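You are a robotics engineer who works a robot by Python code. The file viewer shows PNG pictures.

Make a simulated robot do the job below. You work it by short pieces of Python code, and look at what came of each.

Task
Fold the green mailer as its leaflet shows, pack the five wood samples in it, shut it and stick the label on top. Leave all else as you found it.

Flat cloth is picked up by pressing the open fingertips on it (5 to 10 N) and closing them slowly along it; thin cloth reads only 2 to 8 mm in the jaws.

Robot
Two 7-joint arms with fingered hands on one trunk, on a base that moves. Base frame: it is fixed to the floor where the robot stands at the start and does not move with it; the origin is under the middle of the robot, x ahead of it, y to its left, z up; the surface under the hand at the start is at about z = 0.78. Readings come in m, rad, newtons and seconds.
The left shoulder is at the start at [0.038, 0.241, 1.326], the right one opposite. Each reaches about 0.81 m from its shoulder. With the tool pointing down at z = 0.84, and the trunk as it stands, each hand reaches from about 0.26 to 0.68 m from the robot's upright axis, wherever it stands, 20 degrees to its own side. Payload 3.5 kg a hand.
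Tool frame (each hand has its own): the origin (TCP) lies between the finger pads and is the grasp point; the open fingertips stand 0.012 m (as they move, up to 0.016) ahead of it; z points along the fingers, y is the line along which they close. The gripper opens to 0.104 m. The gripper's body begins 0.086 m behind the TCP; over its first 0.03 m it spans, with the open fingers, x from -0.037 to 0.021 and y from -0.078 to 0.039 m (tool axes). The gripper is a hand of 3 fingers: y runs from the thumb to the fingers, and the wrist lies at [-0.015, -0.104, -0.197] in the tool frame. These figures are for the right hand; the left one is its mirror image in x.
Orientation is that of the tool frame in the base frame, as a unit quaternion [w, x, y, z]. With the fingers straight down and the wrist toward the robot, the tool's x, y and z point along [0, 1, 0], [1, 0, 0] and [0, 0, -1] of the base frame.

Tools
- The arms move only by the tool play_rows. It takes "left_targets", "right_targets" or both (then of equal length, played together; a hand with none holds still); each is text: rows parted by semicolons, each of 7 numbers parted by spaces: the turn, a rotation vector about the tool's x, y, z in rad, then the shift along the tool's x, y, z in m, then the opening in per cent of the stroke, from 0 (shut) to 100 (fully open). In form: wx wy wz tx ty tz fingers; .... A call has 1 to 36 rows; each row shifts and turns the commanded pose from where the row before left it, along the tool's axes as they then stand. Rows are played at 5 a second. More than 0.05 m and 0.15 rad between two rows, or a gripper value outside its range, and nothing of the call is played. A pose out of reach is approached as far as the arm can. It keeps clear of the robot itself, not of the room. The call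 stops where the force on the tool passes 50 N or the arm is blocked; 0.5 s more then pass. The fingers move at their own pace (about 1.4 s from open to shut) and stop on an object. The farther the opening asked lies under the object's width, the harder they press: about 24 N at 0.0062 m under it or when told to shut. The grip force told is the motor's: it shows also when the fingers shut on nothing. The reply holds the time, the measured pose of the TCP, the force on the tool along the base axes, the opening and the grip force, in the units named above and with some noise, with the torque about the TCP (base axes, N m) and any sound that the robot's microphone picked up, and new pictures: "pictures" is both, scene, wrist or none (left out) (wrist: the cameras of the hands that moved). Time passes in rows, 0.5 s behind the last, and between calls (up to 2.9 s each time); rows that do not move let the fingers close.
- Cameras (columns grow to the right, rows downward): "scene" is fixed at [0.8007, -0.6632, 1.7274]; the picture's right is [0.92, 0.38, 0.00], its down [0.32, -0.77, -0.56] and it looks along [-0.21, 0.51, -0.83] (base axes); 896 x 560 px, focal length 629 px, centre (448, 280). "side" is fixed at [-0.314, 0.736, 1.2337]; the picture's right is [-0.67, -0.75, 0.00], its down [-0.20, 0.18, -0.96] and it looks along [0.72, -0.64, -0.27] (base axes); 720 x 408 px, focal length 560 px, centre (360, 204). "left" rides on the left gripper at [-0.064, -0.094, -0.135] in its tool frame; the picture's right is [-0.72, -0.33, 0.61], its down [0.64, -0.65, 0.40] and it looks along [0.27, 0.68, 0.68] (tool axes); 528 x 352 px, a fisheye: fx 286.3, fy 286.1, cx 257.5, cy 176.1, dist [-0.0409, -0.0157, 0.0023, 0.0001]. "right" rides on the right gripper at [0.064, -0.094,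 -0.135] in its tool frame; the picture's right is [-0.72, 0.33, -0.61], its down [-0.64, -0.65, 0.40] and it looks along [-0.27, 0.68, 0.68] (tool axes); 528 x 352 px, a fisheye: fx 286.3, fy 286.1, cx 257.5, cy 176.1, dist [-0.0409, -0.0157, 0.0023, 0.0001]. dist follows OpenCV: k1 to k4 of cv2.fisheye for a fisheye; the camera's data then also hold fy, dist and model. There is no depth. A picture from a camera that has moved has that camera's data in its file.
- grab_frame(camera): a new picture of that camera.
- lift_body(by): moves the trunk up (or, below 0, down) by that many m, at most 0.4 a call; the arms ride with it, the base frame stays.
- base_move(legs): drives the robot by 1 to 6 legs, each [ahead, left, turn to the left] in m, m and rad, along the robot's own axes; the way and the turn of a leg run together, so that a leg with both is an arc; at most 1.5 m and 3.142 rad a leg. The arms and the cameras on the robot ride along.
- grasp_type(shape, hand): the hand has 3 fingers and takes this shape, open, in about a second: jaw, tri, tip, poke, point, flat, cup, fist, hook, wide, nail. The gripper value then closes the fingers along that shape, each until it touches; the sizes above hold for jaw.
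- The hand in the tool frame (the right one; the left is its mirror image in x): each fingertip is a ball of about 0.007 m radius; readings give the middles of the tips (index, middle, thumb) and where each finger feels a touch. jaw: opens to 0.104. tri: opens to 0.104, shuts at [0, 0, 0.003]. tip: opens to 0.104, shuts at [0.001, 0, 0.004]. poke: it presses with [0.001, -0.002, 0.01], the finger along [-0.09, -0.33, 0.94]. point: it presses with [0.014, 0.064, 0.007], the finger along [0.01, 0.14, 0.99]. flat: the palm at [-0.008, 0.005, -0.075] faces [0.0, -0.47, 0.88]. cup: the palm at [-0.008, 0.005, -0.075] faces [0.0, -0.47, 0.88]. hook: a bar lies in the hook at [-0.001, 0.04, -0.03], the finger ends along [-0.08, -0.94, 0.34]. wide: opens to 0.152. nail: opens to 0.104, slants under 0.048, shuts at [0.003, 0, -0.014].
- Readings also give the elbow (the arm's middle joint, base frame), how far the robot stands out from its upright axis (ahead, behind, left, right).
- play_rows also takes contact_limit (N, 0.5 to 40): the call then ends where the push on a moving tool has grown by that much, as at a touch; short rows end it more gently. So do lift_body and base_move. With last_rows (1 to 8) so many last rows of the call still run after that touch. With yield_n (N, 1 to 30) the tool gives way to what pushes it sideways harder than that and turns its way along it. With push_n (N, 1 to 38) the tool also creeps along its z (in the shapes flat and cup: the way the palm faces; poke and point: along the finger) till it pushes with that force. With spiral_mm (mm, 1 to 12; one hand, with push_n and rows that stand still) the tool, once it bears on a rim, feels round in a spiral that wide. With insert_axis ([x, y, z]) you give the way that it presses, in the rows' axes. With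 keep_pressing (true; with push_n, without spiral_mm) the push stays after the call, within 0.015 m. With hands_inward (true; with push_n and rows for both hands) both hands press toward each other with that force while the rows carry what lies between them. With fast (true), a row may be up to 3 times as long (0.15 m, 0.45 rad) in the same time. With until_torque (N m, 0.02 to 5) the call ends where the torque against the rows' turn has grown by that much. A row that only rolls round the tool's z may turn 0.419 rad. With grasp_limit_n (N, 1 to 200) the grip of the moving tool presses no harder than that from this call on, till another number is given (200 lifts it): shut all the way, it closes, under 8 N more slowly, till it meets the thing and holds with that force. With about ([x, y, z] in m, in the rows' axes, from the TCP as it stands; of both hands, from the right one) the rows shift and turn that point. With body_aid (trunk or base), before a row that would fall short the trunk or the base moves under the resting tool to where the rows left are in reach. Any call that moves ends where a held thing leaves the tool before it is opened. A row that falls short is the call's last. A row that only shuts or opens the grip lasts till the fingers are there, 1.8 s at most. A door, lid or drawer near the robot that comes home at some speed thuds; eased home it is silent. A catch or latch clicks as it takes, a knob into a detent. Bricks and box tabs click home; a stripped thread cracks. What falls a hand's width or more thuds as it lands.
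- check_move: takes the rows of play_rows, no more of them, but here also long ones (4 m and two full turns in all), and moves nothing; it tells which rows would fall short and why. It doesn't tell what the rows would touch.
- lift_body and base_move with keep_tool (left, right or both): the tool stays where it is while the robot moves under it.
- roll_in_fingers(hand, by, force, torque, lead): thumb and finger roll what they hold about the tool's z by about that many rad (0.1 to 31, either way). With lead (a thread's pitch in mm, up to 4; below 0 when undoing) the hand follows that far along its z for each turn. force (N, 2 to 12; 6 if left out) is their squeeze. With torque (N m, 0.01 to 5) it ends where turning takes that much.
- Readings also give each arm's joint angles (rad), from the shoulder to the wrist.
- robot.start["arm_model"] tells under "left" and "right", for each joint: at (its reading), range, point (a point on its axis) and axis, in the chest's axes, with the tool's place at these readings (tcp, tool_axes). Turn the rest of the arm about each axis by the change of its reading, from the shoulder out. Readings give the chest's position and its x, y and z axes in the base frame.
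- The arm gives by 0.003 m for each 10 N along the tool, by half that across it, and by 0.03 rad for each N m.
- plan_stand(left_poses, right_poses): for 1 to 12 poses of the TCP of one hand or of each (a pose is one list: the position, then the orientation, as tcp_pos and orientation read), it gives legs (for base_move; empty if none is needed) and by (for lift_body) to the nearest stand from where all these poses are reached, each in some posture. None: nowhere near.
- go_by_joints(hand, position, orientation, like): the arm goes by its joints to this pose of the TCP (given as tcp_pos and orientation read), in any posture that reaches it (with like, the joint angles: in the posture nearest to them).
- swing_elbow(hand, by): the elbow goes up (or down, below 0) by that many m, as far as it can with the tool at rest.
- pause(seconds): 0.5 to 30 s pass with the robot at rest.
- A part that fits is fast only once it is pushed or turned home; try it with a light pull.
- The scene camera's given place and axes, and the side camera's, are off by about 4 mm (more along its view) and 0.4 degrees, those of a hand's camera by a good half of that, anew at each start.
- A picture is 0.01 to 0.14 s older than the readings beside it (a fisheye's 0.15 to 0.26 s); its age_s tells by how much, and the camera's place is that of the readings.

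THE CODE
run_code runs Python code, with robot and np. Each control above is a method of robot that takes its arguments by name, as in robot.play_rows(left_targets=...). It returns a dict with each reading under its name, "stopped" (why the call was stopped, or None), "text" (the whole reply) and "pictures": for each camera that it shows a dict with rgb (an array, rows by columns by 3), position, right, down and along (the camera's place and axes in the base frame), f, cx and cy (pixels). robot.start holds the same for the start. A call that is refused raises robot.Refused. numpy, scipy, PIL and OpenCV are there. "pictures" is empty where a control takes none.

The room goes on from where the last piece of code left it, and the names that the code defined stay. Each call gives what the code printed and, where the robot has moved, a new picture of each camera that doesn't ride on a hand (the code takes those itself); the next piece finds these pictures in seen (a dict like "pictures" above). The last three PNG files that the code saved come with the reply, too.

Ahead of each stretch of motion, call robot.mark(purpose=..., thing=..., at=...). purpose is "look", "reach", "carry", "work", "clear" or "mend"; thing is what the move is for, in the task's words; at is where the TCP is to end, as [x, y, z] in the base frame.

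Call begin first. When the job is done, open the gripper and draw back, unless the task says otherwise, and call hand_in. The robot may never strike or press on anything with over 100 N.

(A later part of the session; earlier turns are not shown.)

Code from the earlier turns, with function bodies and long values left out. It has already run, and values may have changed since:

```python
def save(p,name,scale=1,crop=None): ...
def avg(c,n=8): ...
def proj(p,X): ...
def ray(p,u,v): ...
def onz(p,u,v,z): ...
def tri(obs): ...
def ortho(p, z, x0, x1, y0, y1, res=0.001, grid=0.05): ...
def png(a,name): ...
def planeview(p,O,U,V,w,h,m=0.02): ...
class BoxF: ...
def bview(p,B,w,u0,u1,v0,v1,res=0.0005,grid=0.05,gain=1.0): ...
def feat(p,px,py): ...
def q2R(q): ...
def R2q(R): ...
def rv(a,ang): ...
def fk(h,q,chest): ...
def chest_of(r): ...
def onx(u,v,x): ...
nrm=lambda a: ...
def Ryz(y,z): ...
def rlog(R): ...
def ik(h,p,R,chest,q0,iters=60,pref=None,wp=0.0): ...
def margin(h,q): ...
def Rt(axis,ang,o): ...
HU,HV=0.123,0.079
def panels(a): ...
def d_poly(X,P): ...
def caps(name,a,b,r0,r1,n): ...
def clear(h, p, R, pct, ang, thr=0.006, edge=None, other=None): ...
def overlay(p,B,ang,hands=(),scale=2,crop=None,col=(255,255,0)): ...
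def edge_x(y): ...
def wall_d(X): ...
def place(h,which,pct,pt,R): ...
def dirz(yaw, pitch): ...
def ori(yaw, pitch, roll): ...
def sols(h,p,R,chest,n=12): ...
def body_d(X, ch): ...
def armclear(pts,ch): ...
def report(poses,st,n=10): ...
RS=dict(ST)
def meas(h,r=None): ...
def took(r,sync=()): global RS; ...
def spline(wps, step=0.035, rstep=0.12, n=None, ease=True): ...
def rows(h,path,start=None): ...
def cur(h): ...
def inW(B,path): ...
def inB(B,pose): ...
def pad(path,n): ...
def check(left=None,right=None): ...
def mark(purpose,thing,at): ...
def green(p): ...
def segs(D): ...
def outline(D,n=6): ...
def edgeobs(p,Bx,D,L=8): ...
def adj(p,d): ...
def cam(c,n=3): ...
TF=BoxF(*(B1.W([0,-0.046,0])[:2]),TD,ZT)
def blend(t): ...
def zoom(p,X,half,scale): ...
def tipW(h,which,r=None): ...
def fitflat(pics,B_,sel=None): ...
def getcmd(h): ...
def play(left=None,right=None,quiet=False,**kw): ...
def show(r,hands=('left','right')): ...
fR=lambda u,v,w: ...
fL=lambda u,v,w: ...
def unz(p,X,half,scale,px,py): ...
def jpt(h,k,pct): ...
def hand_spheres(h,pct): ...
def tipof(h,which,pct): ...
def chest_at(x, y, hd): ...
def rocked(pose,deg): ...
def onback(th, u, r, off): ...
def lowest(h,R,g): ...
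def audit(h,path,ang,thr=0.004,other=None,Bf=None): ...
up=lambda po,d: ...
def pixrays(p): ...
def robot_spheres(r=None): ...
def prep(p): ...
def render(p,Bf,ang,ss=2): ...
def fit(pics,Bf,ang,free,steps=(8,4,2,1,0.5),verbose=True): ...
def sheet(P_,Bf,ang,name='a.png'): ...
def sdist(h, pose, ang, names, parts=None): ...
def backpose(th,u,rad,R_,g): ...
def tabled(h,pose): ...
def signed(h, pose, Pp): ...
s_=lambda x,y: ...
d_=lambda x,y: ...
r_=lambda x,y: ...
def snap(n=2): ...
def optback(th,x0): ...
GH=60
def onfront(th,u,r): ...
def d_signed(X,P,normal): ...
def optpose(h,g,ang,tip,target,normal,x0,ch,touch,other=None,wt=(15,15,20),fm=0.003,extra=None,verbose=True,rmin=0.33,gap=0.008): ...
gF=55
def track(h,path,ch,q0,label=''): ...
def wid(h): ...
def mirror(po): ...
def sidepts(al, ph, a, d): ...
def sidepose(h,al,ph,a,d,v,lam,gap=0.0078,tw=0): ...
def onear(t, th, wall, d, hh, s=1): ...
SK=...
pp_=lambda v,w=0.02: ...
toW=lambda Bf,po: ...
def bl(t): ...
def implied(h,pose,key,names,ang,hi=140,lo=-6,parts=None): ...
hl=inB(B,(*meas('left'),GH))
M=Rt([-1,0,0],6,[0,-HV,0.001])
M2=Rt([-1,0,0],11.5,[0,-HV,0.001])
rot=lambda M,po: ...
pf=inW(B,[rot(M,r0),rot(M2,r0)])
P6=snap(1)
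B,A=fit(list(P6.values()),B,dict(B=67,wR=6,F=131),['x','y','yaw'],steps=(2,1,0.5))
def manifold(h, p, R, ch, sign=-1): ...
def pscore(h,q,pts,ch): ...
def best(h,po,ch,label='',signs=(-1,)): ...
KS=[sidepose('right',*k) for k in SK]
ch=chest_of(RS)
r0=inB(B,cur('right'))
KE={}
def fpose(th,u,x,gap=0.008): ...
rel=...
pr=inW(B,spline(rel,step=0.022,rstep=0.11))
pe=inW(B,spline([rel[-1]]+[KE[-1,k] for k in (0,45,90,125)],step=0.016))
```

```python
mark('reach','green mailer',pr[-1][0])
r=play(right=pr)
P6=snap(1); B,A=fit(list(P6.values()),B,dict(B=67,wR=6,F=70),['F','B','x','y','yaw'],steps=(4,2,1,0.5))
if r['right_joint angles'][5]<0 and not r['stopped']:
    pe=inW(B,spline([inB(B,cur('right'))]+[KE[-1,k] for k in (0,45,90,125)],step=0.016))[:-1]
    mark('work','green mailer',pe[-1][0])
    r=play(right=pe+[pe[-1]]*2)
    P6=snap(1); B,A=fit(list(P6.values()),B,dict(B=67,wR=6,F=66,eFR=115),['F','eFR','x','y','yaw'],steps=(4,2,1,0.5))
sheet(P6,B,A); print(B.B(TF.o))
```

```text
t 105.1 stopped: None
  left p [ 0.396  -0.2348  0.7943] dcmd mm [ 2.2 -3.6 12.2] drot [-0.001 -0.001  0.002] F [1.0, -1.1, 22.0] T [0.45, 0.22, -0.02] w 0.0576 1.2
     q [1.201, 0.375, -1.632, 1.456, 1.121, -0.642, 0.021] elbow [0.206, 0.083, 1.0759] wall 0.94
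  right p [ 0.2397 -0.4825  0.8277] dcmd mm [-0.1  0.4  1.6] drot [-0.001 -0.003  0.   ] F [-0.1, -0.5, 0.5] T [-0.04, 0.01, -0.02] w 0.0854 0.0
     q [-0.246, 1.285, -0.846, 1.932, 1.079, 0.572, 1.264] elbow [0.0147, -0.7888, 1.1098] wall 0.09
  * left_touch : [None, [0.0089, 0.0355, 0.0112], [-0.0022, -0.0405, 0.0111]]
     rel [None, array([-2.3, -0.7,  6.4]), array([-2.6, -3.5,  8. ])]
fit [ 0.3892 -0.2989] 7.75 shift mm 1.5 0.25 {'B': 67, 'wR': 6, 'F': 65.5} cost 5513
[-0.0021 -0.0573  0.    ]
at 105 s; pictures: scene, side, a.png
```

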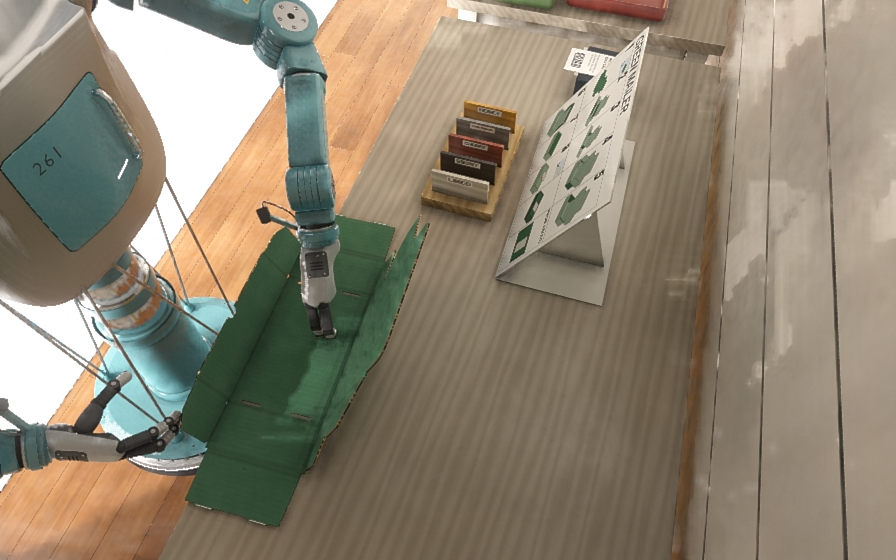

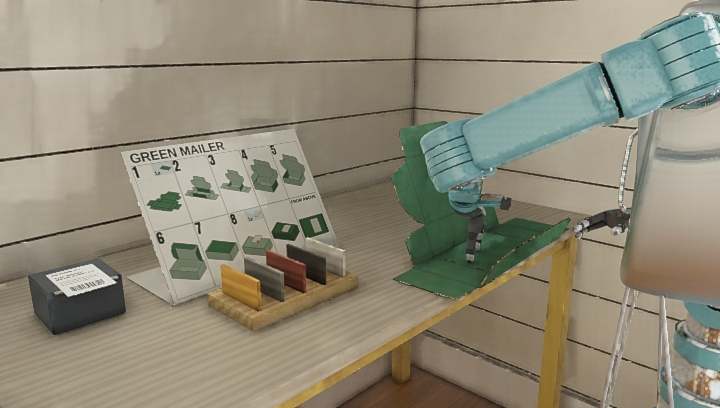

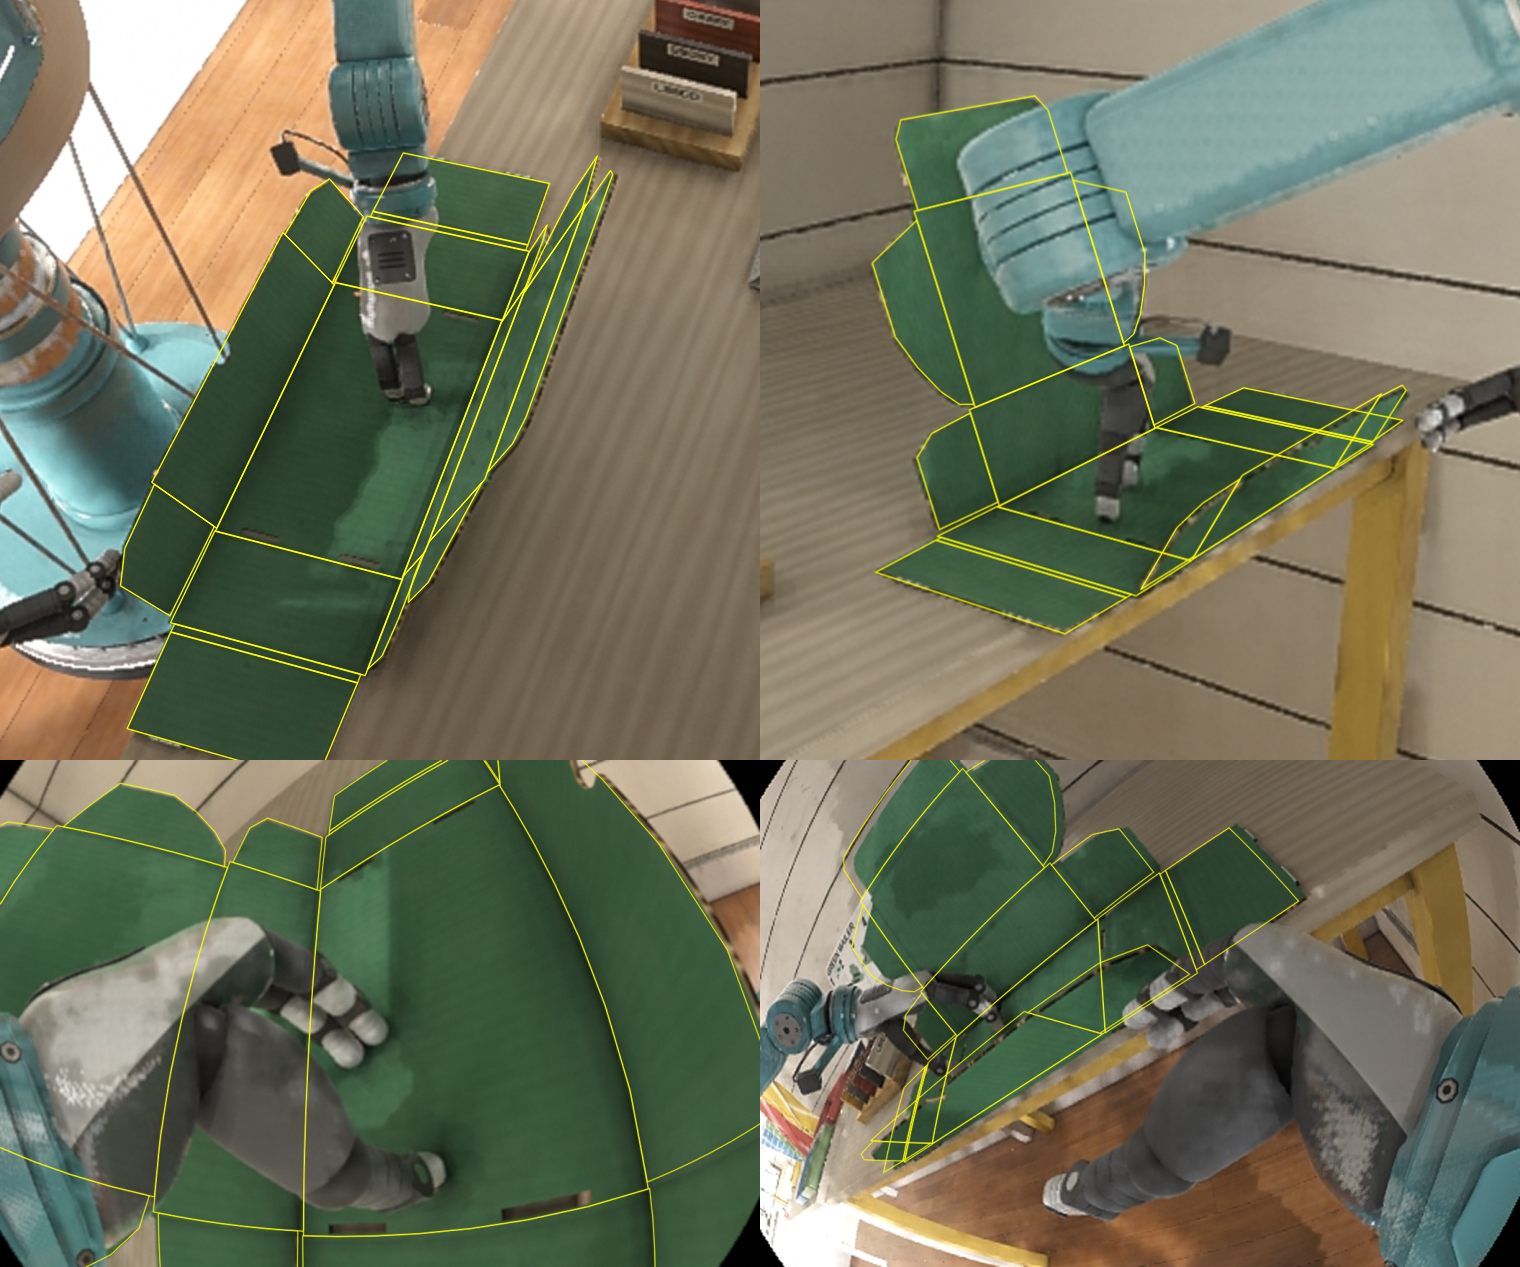

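```python
print(RS['stands out'])
mark('reach','green mailer',meas('right')[0])
r=took(robot.swing_elbow(hand='right',by=-0.14)); getcmd('right'); show(r); print(r['stands out'])
```

```text
[0.525, 0.24, 0.389, 0.594]
t 107.5 stopped: None
  left p [ 0.3958 -0.2347  0.7943] dcmd mm [ 2.  -3.5 12.2] drot [-0.001 -0.001  0.002] F [1.0, -1.6, 21.0] T [0.39, 0.25, 0.0] w 0.0576 0.5
     q [1.216, 0.375, -1.655, 1.456, 1.127, -0.63, 0.033] elbow [0.2091, 0.0799, 1.0819] wall 0.93
  right p [ 0.2397 -0.4821  0.8272] dcmd mm [0.4 0.8 0.6] drot [ 0.001 -0.002  0.   ] F [0.6, -0.9, -0.2] T [-0.01, -0.03, 0.01] w 0.0854 0.0
     q [-0.679, 0.611, 0.099, 1.929, -0.913, 0.485, 2.902] elbow [-0.129, -0.6975, 1.0236] wall 0.19
  * left_touch : [None, [0.0089, 0.0348, 0.013], [-0.003, -0.0412, 0.0104]]
     rel [None, array([-2.3, -1.4,  8.2]), array([-3.7, -5.5,  7. ])]
  * right hand out of reach, approached as far as the arm can : row 1
[0.525, 0.24, 0.39, 0.483]
at 108 s; pictures: scene, side
```

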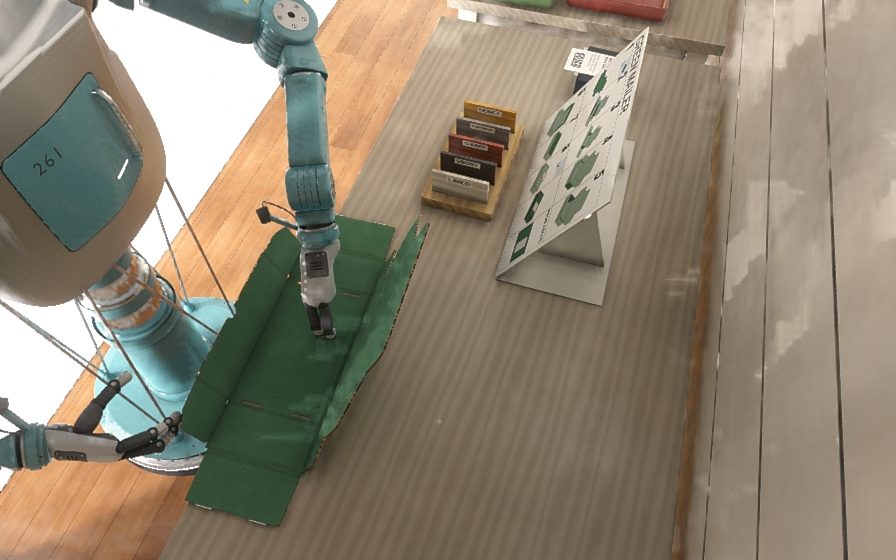

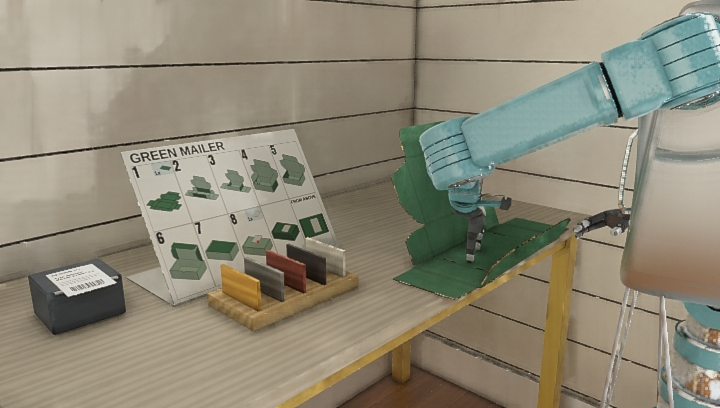

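```python
ch=chest_of(RS); q0=np.array(RS['right_joint angles'])
def jpath(h,qa,qb,g_,n=16):
    out=[]
    for t in np.linspace(0,1,n+1)[1:]:
        p,R,pts,_=fk(h,qa*(1-t)+qb*t,ch); out.append(((p,R,g_),pts))
    return out
def gaps(h,po,ang):
    N,C,r=hand_spheres(h,po[2]); pb,Rb,_=inB(B,po); X=pb+C@Rb.T
    return min((d_poly(X,Pp)-r).min() for Pp in panels(ang).values()),tabled(h,(pb,Rb,po[2])),(body_d(B.W(X),ch)-r).min()
for x in [(-74,14,105),(-66,24,110),(-62,30,112)]:
    R_=ori(*x); tg,n=onear(-1,0,66,0.052,0.04); po=(place('right','fing',gF,tg+n*0.03+[0.005,0,0.012],R_),R_,gF)
    q1=best('right',po,ch,str(x)); jp=jpath('right',q0,q1,gF)
    G_=np.array([gaps('right',a,A) for a,_ in jp]); print('   gaps',G_.min(0),G_.argmin(0),'lowest',min(a[0][2] for a,_ in jp),'wall',min(wall_d(b[3]) for _,b in jp))
```

```text
(-74, 14, 105) -1 [-0.64  0.46  0.23  1.95  1.92 -0.64 -0.  ] margin 0.52 body 0.17 wall 0.23 elbow [-0.14 -0.66  1.  ]
   gaps [0.0006 0.0225 0.1603] [ 0  6 15] lowest 0.7747192685955241 wall 0.19394056742574117
(-66, 24, 110) -1 [-0.7   0.35  0.23  2.2   1.17 -0.56  0.67] margin 0.32 body 0.14 wall 0.26 elbow [-0.17 -0.63  1.  ]
   gaps [0.0006 0.0373 0.1341] [ 1 10 15] lowest 0.8204493260976125 wall 0.19562349748211189
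(-62, 30, 112) -1 [-0.68  0.24  0.22  2.31  0.77 -0.68  0.96] margin 0.20 body 0.11 wall 0.29 elbow [-0.17 -0.6   0.99]
   gaps [-0.0031  0.0439  0.1153] [ 1 11 15] lowest 0.830058425486303 wall 0.19726675419506728
at 108 s; pictures: none, as the robot has not moved
```

```python
R_=ori(-66,24,110); tg,n=onear(-1,0,66,0.052,0.04); po=(place('right','fing',gF,tg+n*0.03+[0.005,0,0.012],R_),R_,gF)
q1=best('right',po,ch); pw_=toW(B,po)
mark('reach','green mailer',pw_[0])
r=took(robot.go_by_joints(hand='right',position=list(map(float,pw_[0])),orientation=R2q(pw_[1]),like=list(map(float,q1)))); getcmd('right'); show(r)
P6=snap(1); B,A=fit(list(P6.values()),B,A,['F','B','eFR','x','y','yaw'],steps=(2,1,0.5)); sheet(P6,B,A)
```

```text
-1 [-0.7   0.35  0.23  2.2   1.17 -0.56  0.67] margin 0.32 body 0.14 wall 0.26 elbow [-0.17 -0.63  1.  ]
t 110.5 stopped: None
  left p [ 0.3958 -0.2347  0.7943] dcmd mm [ 2.  -3.5 12.2] drot [-0.001 -0.001  0.002] F [1.4, -0.4, 20.2] T [0.41, 0.23, -0.01] w 0.0576 0.2
     q [1.218, 0.375, -1.655, 1.459, 1.126, -0.632, 0.035] elbow [0.2048, 0.0832, 1.0824] wall 0.94
  right p [ 0.249  -0.4755  0.8355] dcmd mm [-1.5 -0.8  0.2] drot [-0.    -0.003 -0.002] F [-0.3, -0.2, -0.3] T [0.03, 0.0, -0.02] w 0.0852 0.0
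     q [-0.702, 0.354, 0.227, 2.204, 1.157, -0.552, 0.677] elbow [-0.1657, -0.6356, 1.0026] wall 0.26
  * left_touch : [None, [0.0092, 0.0356, 0.0121], [-0.0028, -0.0413, 0.0104]]
     rel [None, array([-2. , -0.6,  7.3]), array([-4. , -4.1,  7.6])]
fit [ 0.3893 -0.2977] 7.95 shift mm -1.25 0.25 {'B': 67, 'wR': 6, 'F': 65.5, 'eFR': 0.5} cost 4492
at 111 s; pictures: scene, side, a.png
```

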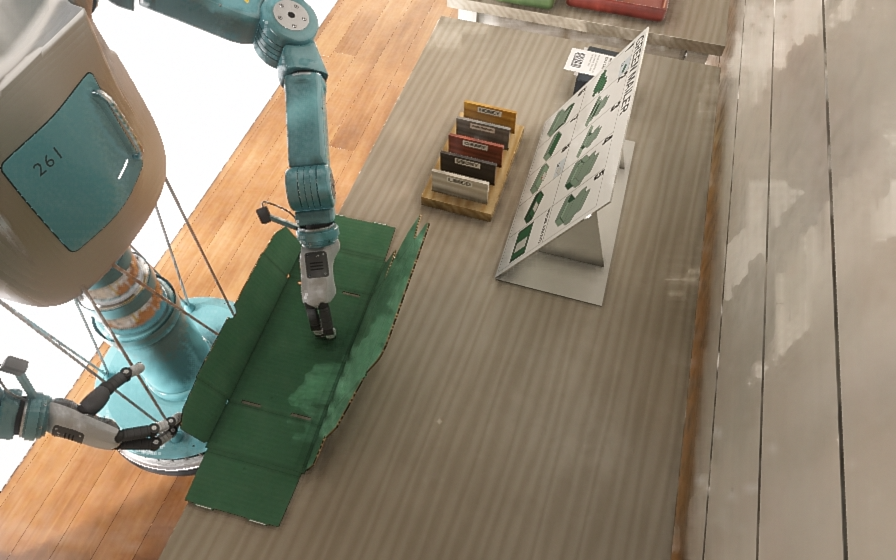

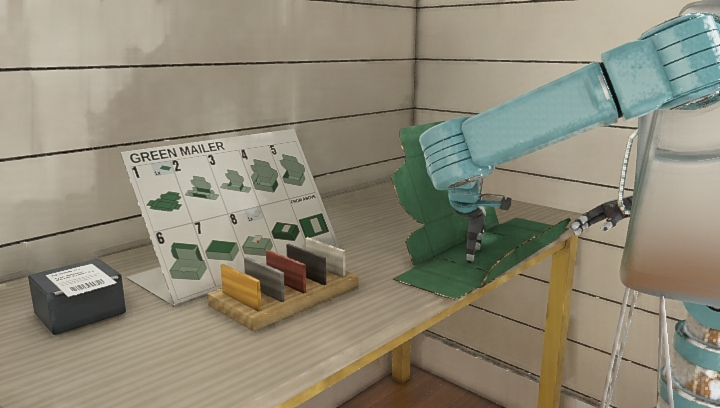

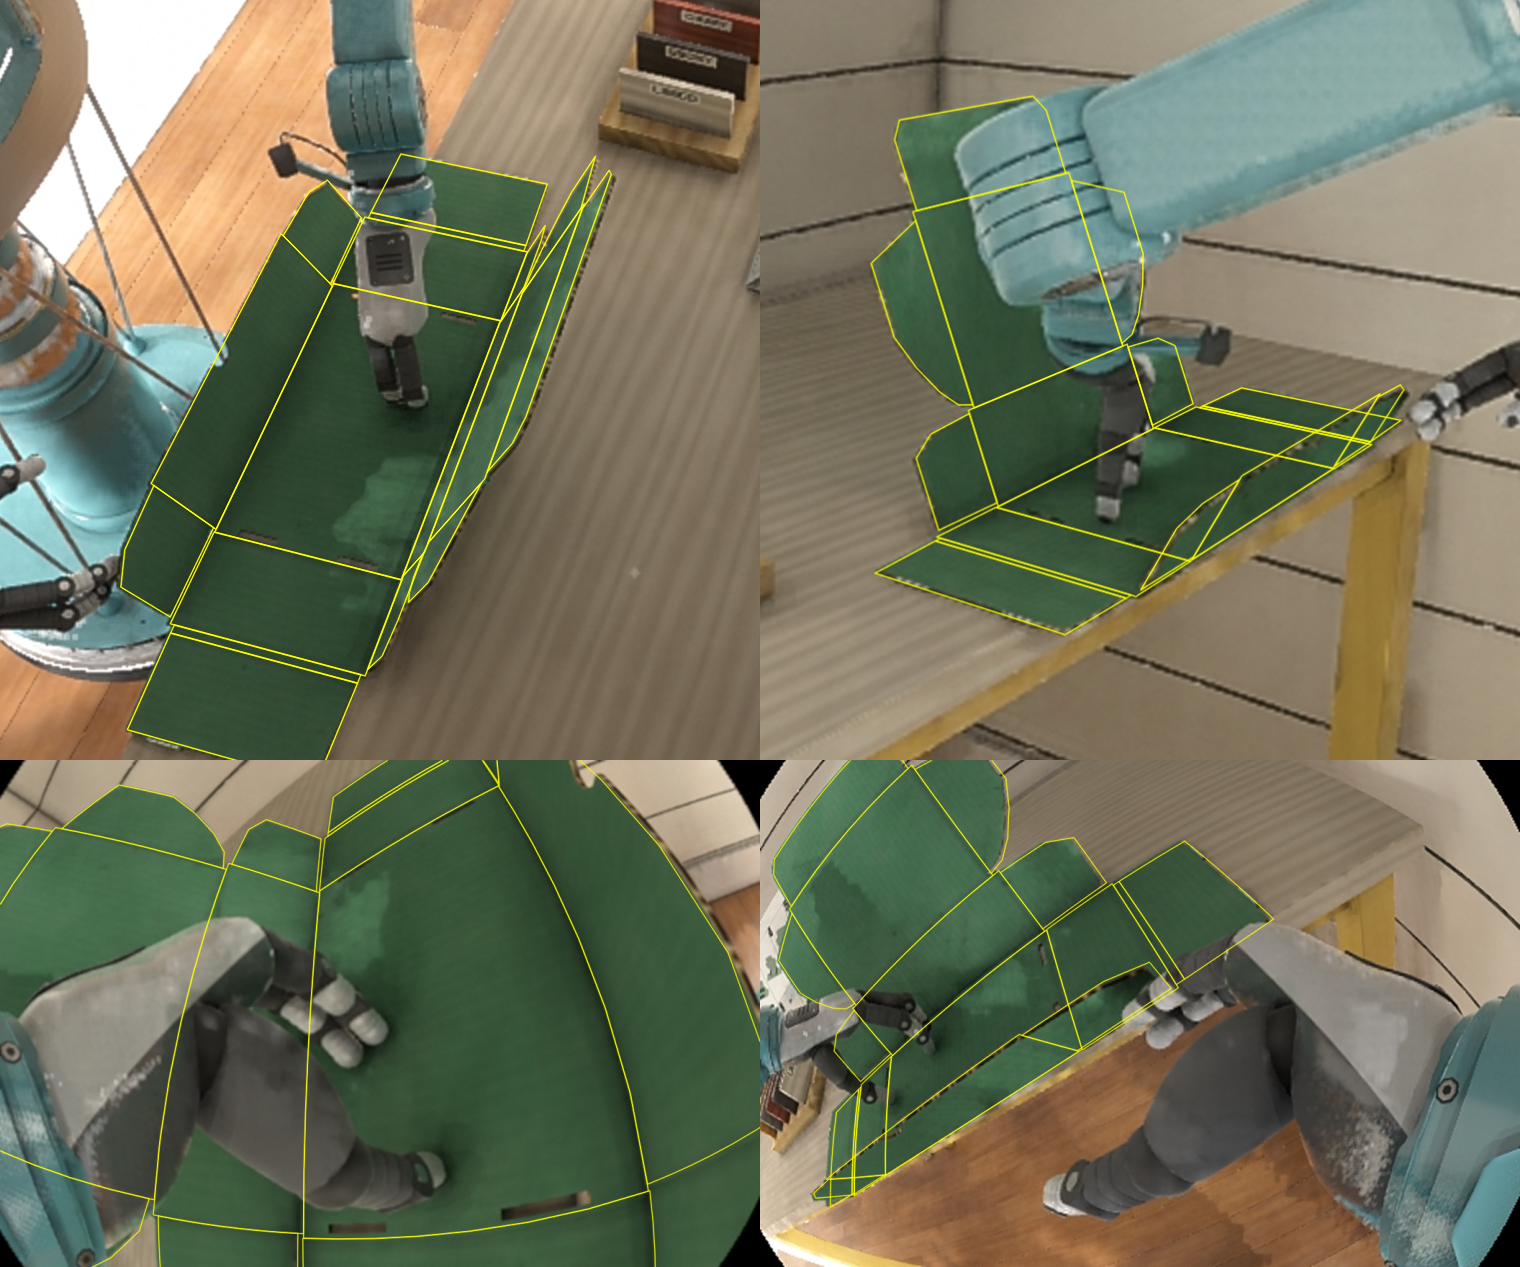

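```python
KE={}
for t,th,wall,x0 in [(-1,5,72,(-66,25,110)),(-1,45,72,(-68,29,112)),(-1,90,65,(-74,34,116)),(-1,120,60,(-80,38,120))]:
    KE[t,th],x=optpose('right',gF,dict(F=wall,B=67,eFR=th,wR=6),'fing',*onear(t,th,wall,0.052,0.036),x0,ch,['eFR'],other=hl,wt=(8,8,10),rmin=0.3)
pe=inW(B,spline([inB(B,cur('right'))]+list(KE.values()),step=0.017)); check(right=pe)
for i,po in enumerate(pe): print(i,implied('right',inB(B,po),'eFR',['eFR'],dict(F=62),hi=150),end='; ')
mark('work','green mailer',pe[-1][0])
r=play(right=pe+[pe[-1]]*2)
P6=snap(1); B,A=fit(list(P6.values()),B,dict(A,F=60,eFR=120),['F','eFR','x','y','yaw'],steps=(4,2,1,0.5)); sheet(P6,B,A)
```

```text
[-66.  25. 110.] 0.0 ['idx3-eFR 0'] reach 0.32
[-68.  29. 112.] 0.0 ['idx3-eFR 0'] reach 0.32
[-74.  34. 116.] 0.0 ['idx3-eFR 0'] reach 0.30
[-81.  37. 119.] 0.1 ['mid3-eFR 0'] reach 0.29
every row is in reach
right fingertips at the last pose, as now bent (base frame): [[0.354, -0.402, 0.843], [0.345, -0.41, 0.831], [0.265, -0.376, 0.878]]
0 (-1, 'idx3', 'eFR'); 1 (8, 'idx3', 'eFR'); 2 (21, 'idx3', 'eFR'); 3 (38, 'idx3', 'eFR'); 4 (51, 'idx3', 'eFR'); 5 (67, 'idx3', 'eFR'); 6 (84, 'idx3', 'eFR'); 7 (96, 'idx3', 'eFR'); 8 (108, 'idx3', 'eFR'); 9 (120, 'mid3', 'eFR'); t 113.0 stopped: None
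  left p [ 0.3958 -0.2348  0.7943] dcmd mm [ 2.  -3.6 12.2] drot [-0.001 -0.001  0.002] F [1.4, -1.3, 20.5] T [0.37, 0.2, 0.02] w 0.0576 0.4
     q [1.218, 0.375, -1.655, 1.459, 1.126, -0.632, 0.035] elbow [0.2048, 0.0832, 1.0824] wall 0.94
  right p [ 0.3088 -0.3937  0.8597] dcmd mm [ 0.1 -0.6  0.4] drot [-0.006 -0.001 -0.003] F [-1.2, -1.2, -0.2] T [-0.01, -0.01, -0.06] w 0.0856 0.1
     q [-0.209, 0.314, -0.005, 2.3, 0.592, -1.213, 1.122] elbow [-0.0493, -0.6074, 0.9356] wall 0.27
  * left_mean force : [1.41, -0.57, 21.24]
  * left_touch : [None, [0.0091, 0.0353, 0.011], [-0.0028, -0.0408, 0.01]]
     rel [None, array([-2.1, -0.9,  6.2]), array([-4. , -3.6,  7.2])]
  * right_mean force : [-0.25, -0.9, 0.06]
  * right_touch : [[0.0057, 0.0448, 0.0086], None, None]
     rel [array([-0.8, -4.3,  4.9]), None, None]
fit [ 0.3896 -0.2976] 7.95 shift mm 0.0 0.25 {'B': 67, 'wR': 6, 'F': 66.5, 'eFR': 128} cost 4084
at 113 s; pictures: scene, side, a.png
```

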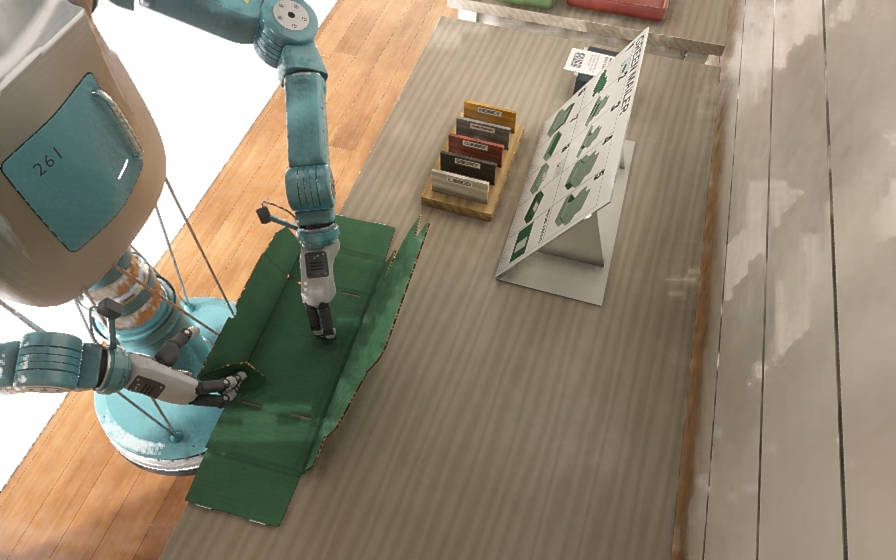

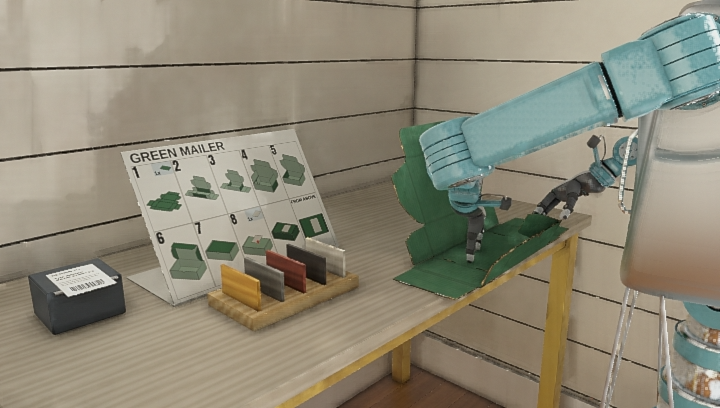

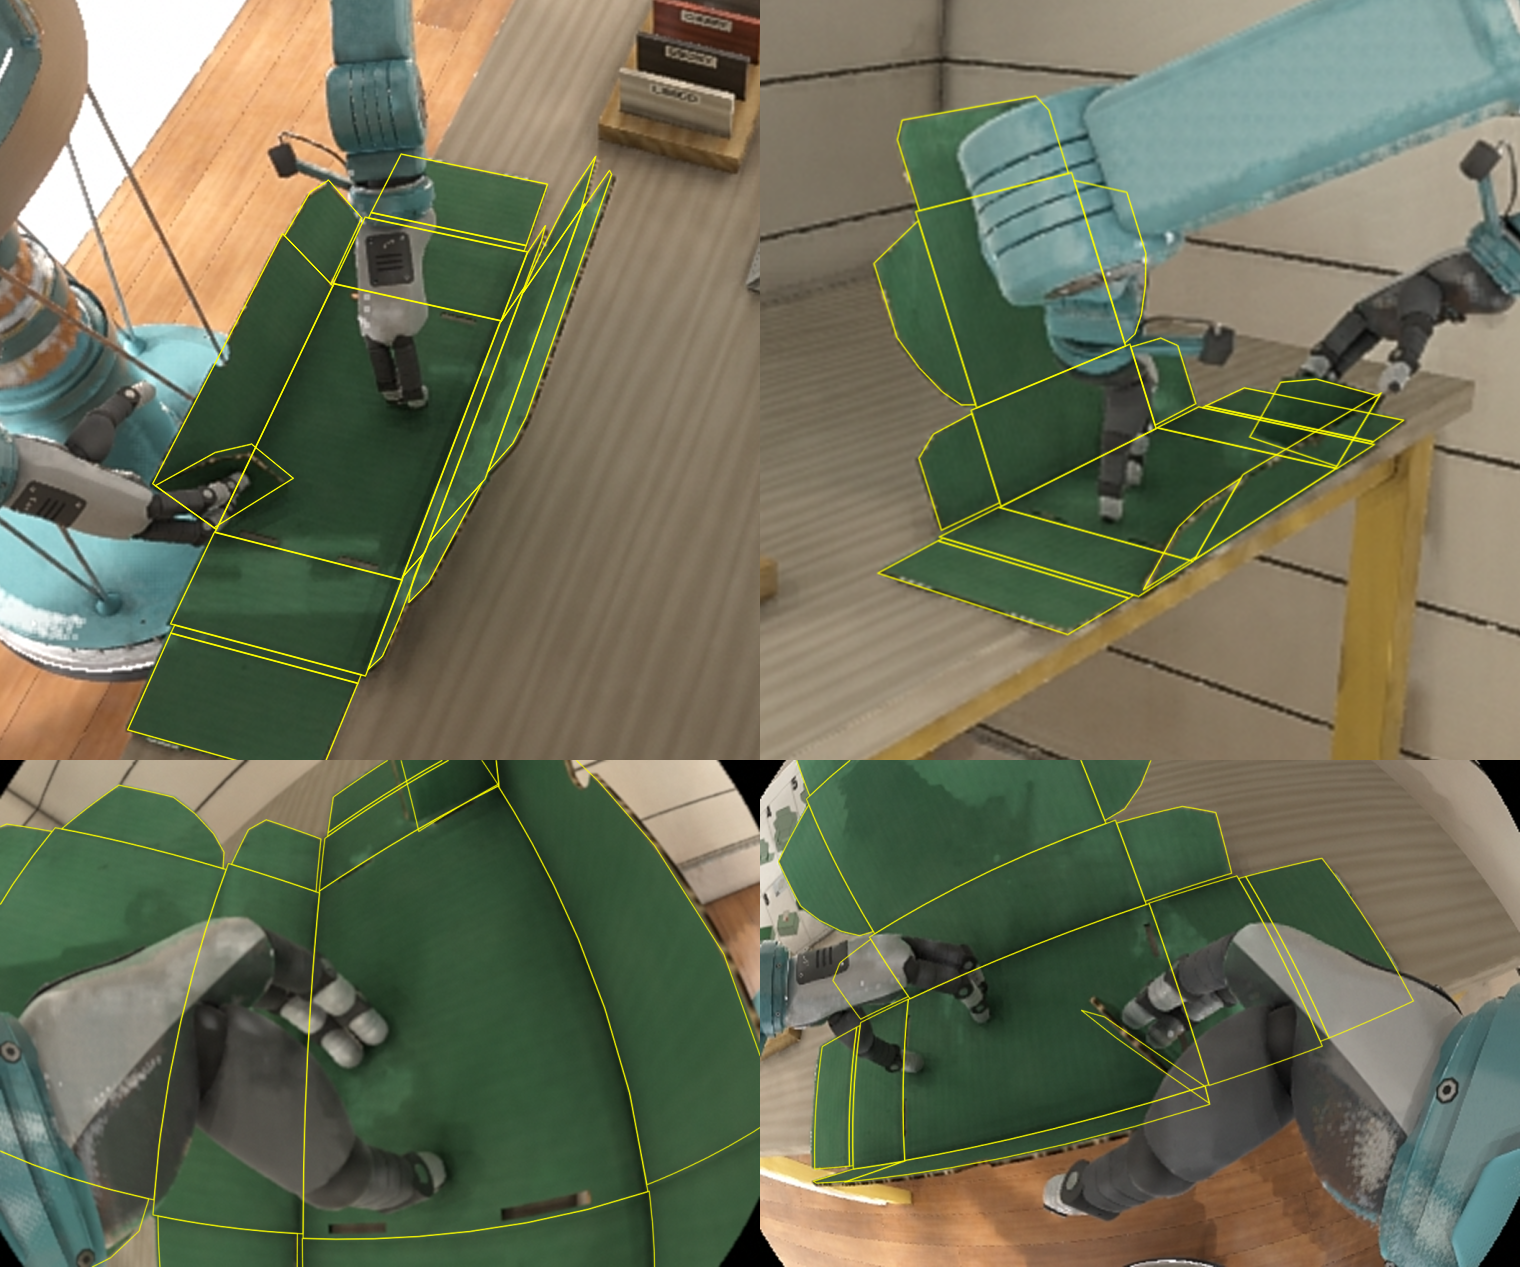

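```python
def earpose(h,t,th,wall,x,g_,gap=0.008,d=0.052,hh=0.036):
    tg,n=onear(t,th,wall,d,hh); R_=ori(*x); p=place('right','fing',g_,tg,R_); off=min((p+R_@tipof('right',k,g_)-tg)@n for k in ['idx','mid']); po=(p+n*(gap-off),R_,g_)
    return po if h=='right' else mirror(po)
KB={}
for th,wall,x0 in [(5,72,(-84,27,130)),(45,72,(-78,32,126)),(90,68,(-74,37,124)),(129,65,(-70,41,126))]:
    KB[th],x=optpose('right',gF,dict(F=66,B=wall,eFR=68,eBR=th,wR=6),'fing',*onear(1,th,wall,0.052,0.038),x0,ch,['eBR'],other=hl,wt=(8,8,10),rmin=0.3)
r0=inB(B,cur('right'))
p0=inW(B,[earpose('right',-1,126,62,(-82,38,120),gF),earpose('right',-1,131,62,(-83,38,120),gF),earpose('right',-1,131,62,(-83,38,120),gF)])
b0=earpose('right',1,0,67,(-86,27,131),gF,0.02,0.056,0.038)
w=[inB(B,p0[-1]),earpose('right',-1,95,65,(-80,35,122),gF),earpose('right',-1,58,65,(-80,32,125),gF,0.012),up(b0,[0.048,-0.07,0]),up(b0,[0.042,-0.015,0]),b0]
p1=inW(B,spline(w,step=0.028)); p2=inW(B,spline([b0]+list(KB.values()),step=0.018)); print(len(p0),len(p1),len(p2))
audit('right',p1[4:],dict(F=66,B=67,eFR=68,wR=6),0.005)
for i,po in enumerate(p0): print(i,implied('right',inB(B,po),'eFR',['eFR'],dict(F=66),hi=150),end='; ')
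for i,po in enumerate(p2): print(i,implied('right',inB(B,po),'eBR',['eBR'],dict(B=67),hi=150),end='; ')
audit('right',p2,dict(F=66,B=67,eFR=68,wR=6,eBR=150),0.004)
check(right=p0+p1+p2); track('right',p0+p1+p2,ch,RS['right_joint angles'])
```

```text
[-87.  27. 137.] 0.4 ['mid3-eBR 0'] reach 0.47
[-78.  32. 126.] 0.0 ['mid3-eBR 0'] reach 0.40
[-74.  37. 124.] 0.0 ['idx3-eBR 0'] reach 0.36
[-70.  41. 126.] 0.0 ['idx3-eBR 0'] reach 0.36
3 13 10
0 (127, 'mid3', 'eFR'); 1 (132, 'mid3', 'eFR'); 2 (132, 'mid3', 'eFR'); 0 (0, 'idx2', 'eBR'); 1 (11, 'mid3', 'eBR'); 2 (25, 'mid3', 'eBR'); 3 (40, 'mid3', 'eBR'); 4 (55, 'idx3', 'eBR'); 5 (76, 'idx3', 'eBR'); 6 (93, 'idx3', 'eBR'); 7 (106, 'idx3', 'eBR'); 8 (118, 'idx3', 'eBR'); 9 (129, 'idx3', 'eBR'); every row is in reach
right fingertips at the last pose, as now bent (base frame): [[0.46, -0.383, 0.84], [0.448, -0.39, 0.83], [0.385, -0.332, 0.881]]
 err 0.000 margin 0.22 wall 0.22 body 0.08 elbow z 0.92 q [ 0.22  0.25 -0.25  2.02  0.28 -1.38  1.53]
at 113 s; pictures: scene, side
```

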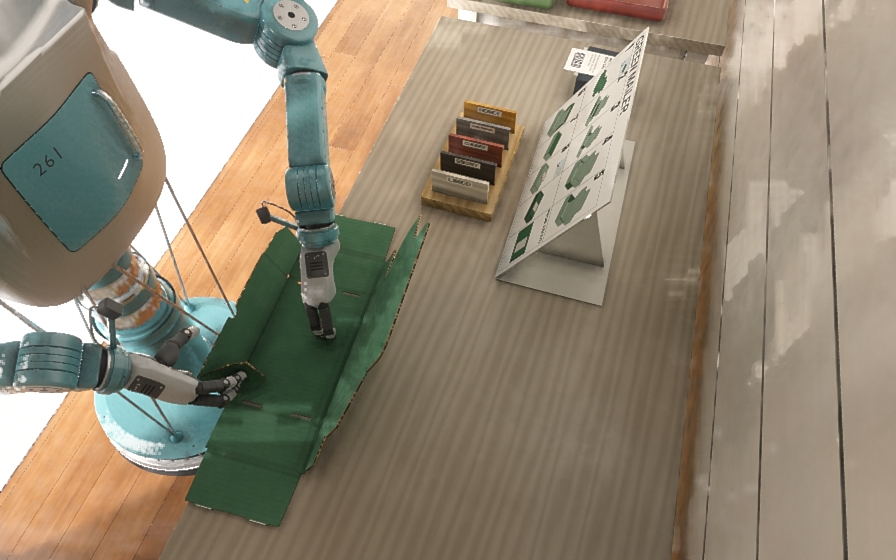

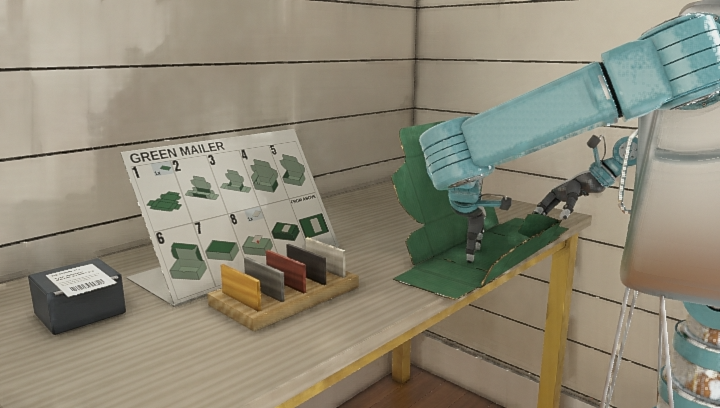

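```python
mark('work','green mailer',p2[-1][0])
r=play(right=p0+p1+p2+[p2[-1]]*2)
P6=snap(1); B,A=fit(list(P6.values()),B,dict(A,F=66,eFR=68,eBR=129),['F','B','eFR','eBR','x','y','yaw'],steps=(4,2,1,0.5)); sheet(P6,B,A); print(B.B(TF.W([0.19,0,0])))
```

```text
t 119.1 stopped: None
  left p [ 0.3957 -0.2348  0.7943] dcmd mm [ 1.9 -3.6 12.2] drot [-0.001 -0.001  0.002] F [0.7, 0.7, 21.6] T [0.4, 0.22, -0.01] w 0.0577 1.0
     q [1.218, 0.375, -1.655, 1.459, 1.126, -0.63, 0.035] elbow [0.2048, 0.0832, 1.0824] wall 0.94
  right p [ 0.4207 -0.3624  0.8607] dcmd mm [-0.3 -0.9  0. ] drot [ 0.002 -0.004 -0.   ] F [0.0, -0.2, 0.5] T [-0.01, -0.05, -0.04] w 0.0829 0.1
     q [0.211, 0.229, -0.234, 2.023, 0.271, -1.386, 1.513] elbow [0.07, -0.5624, 0.9235] wall 0.31
  * left_mean force : [1.36, -0.68, 21.53]
  * left_touch : [None, [0.0095, 0.035, 0.0123], [-0.0025, -0.041, 0.0105]]
     rel [None, array([-1.9, -1. , 10. ]), array([-3.7, -3.8,  7.7])]
  * right_mean force : [-0.32, -0.57, 0.04]
  * right_touch : [[0.0105, 0.0521, 0.0102], None, None]
     rel [array([5. , 4. , 6.3]), None, None]
fit [ 0.3897 -0.2986] 7.75 shift mm 1.0 0.0 {'B': 66, 'wR': 6, 'F': 64, 'eFR': 62.5, 'eBR': 134.5} cost 3671
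[ 0.188  -0.0657  0.    ]
at 119 s; pictures: scene, side, a.png
```

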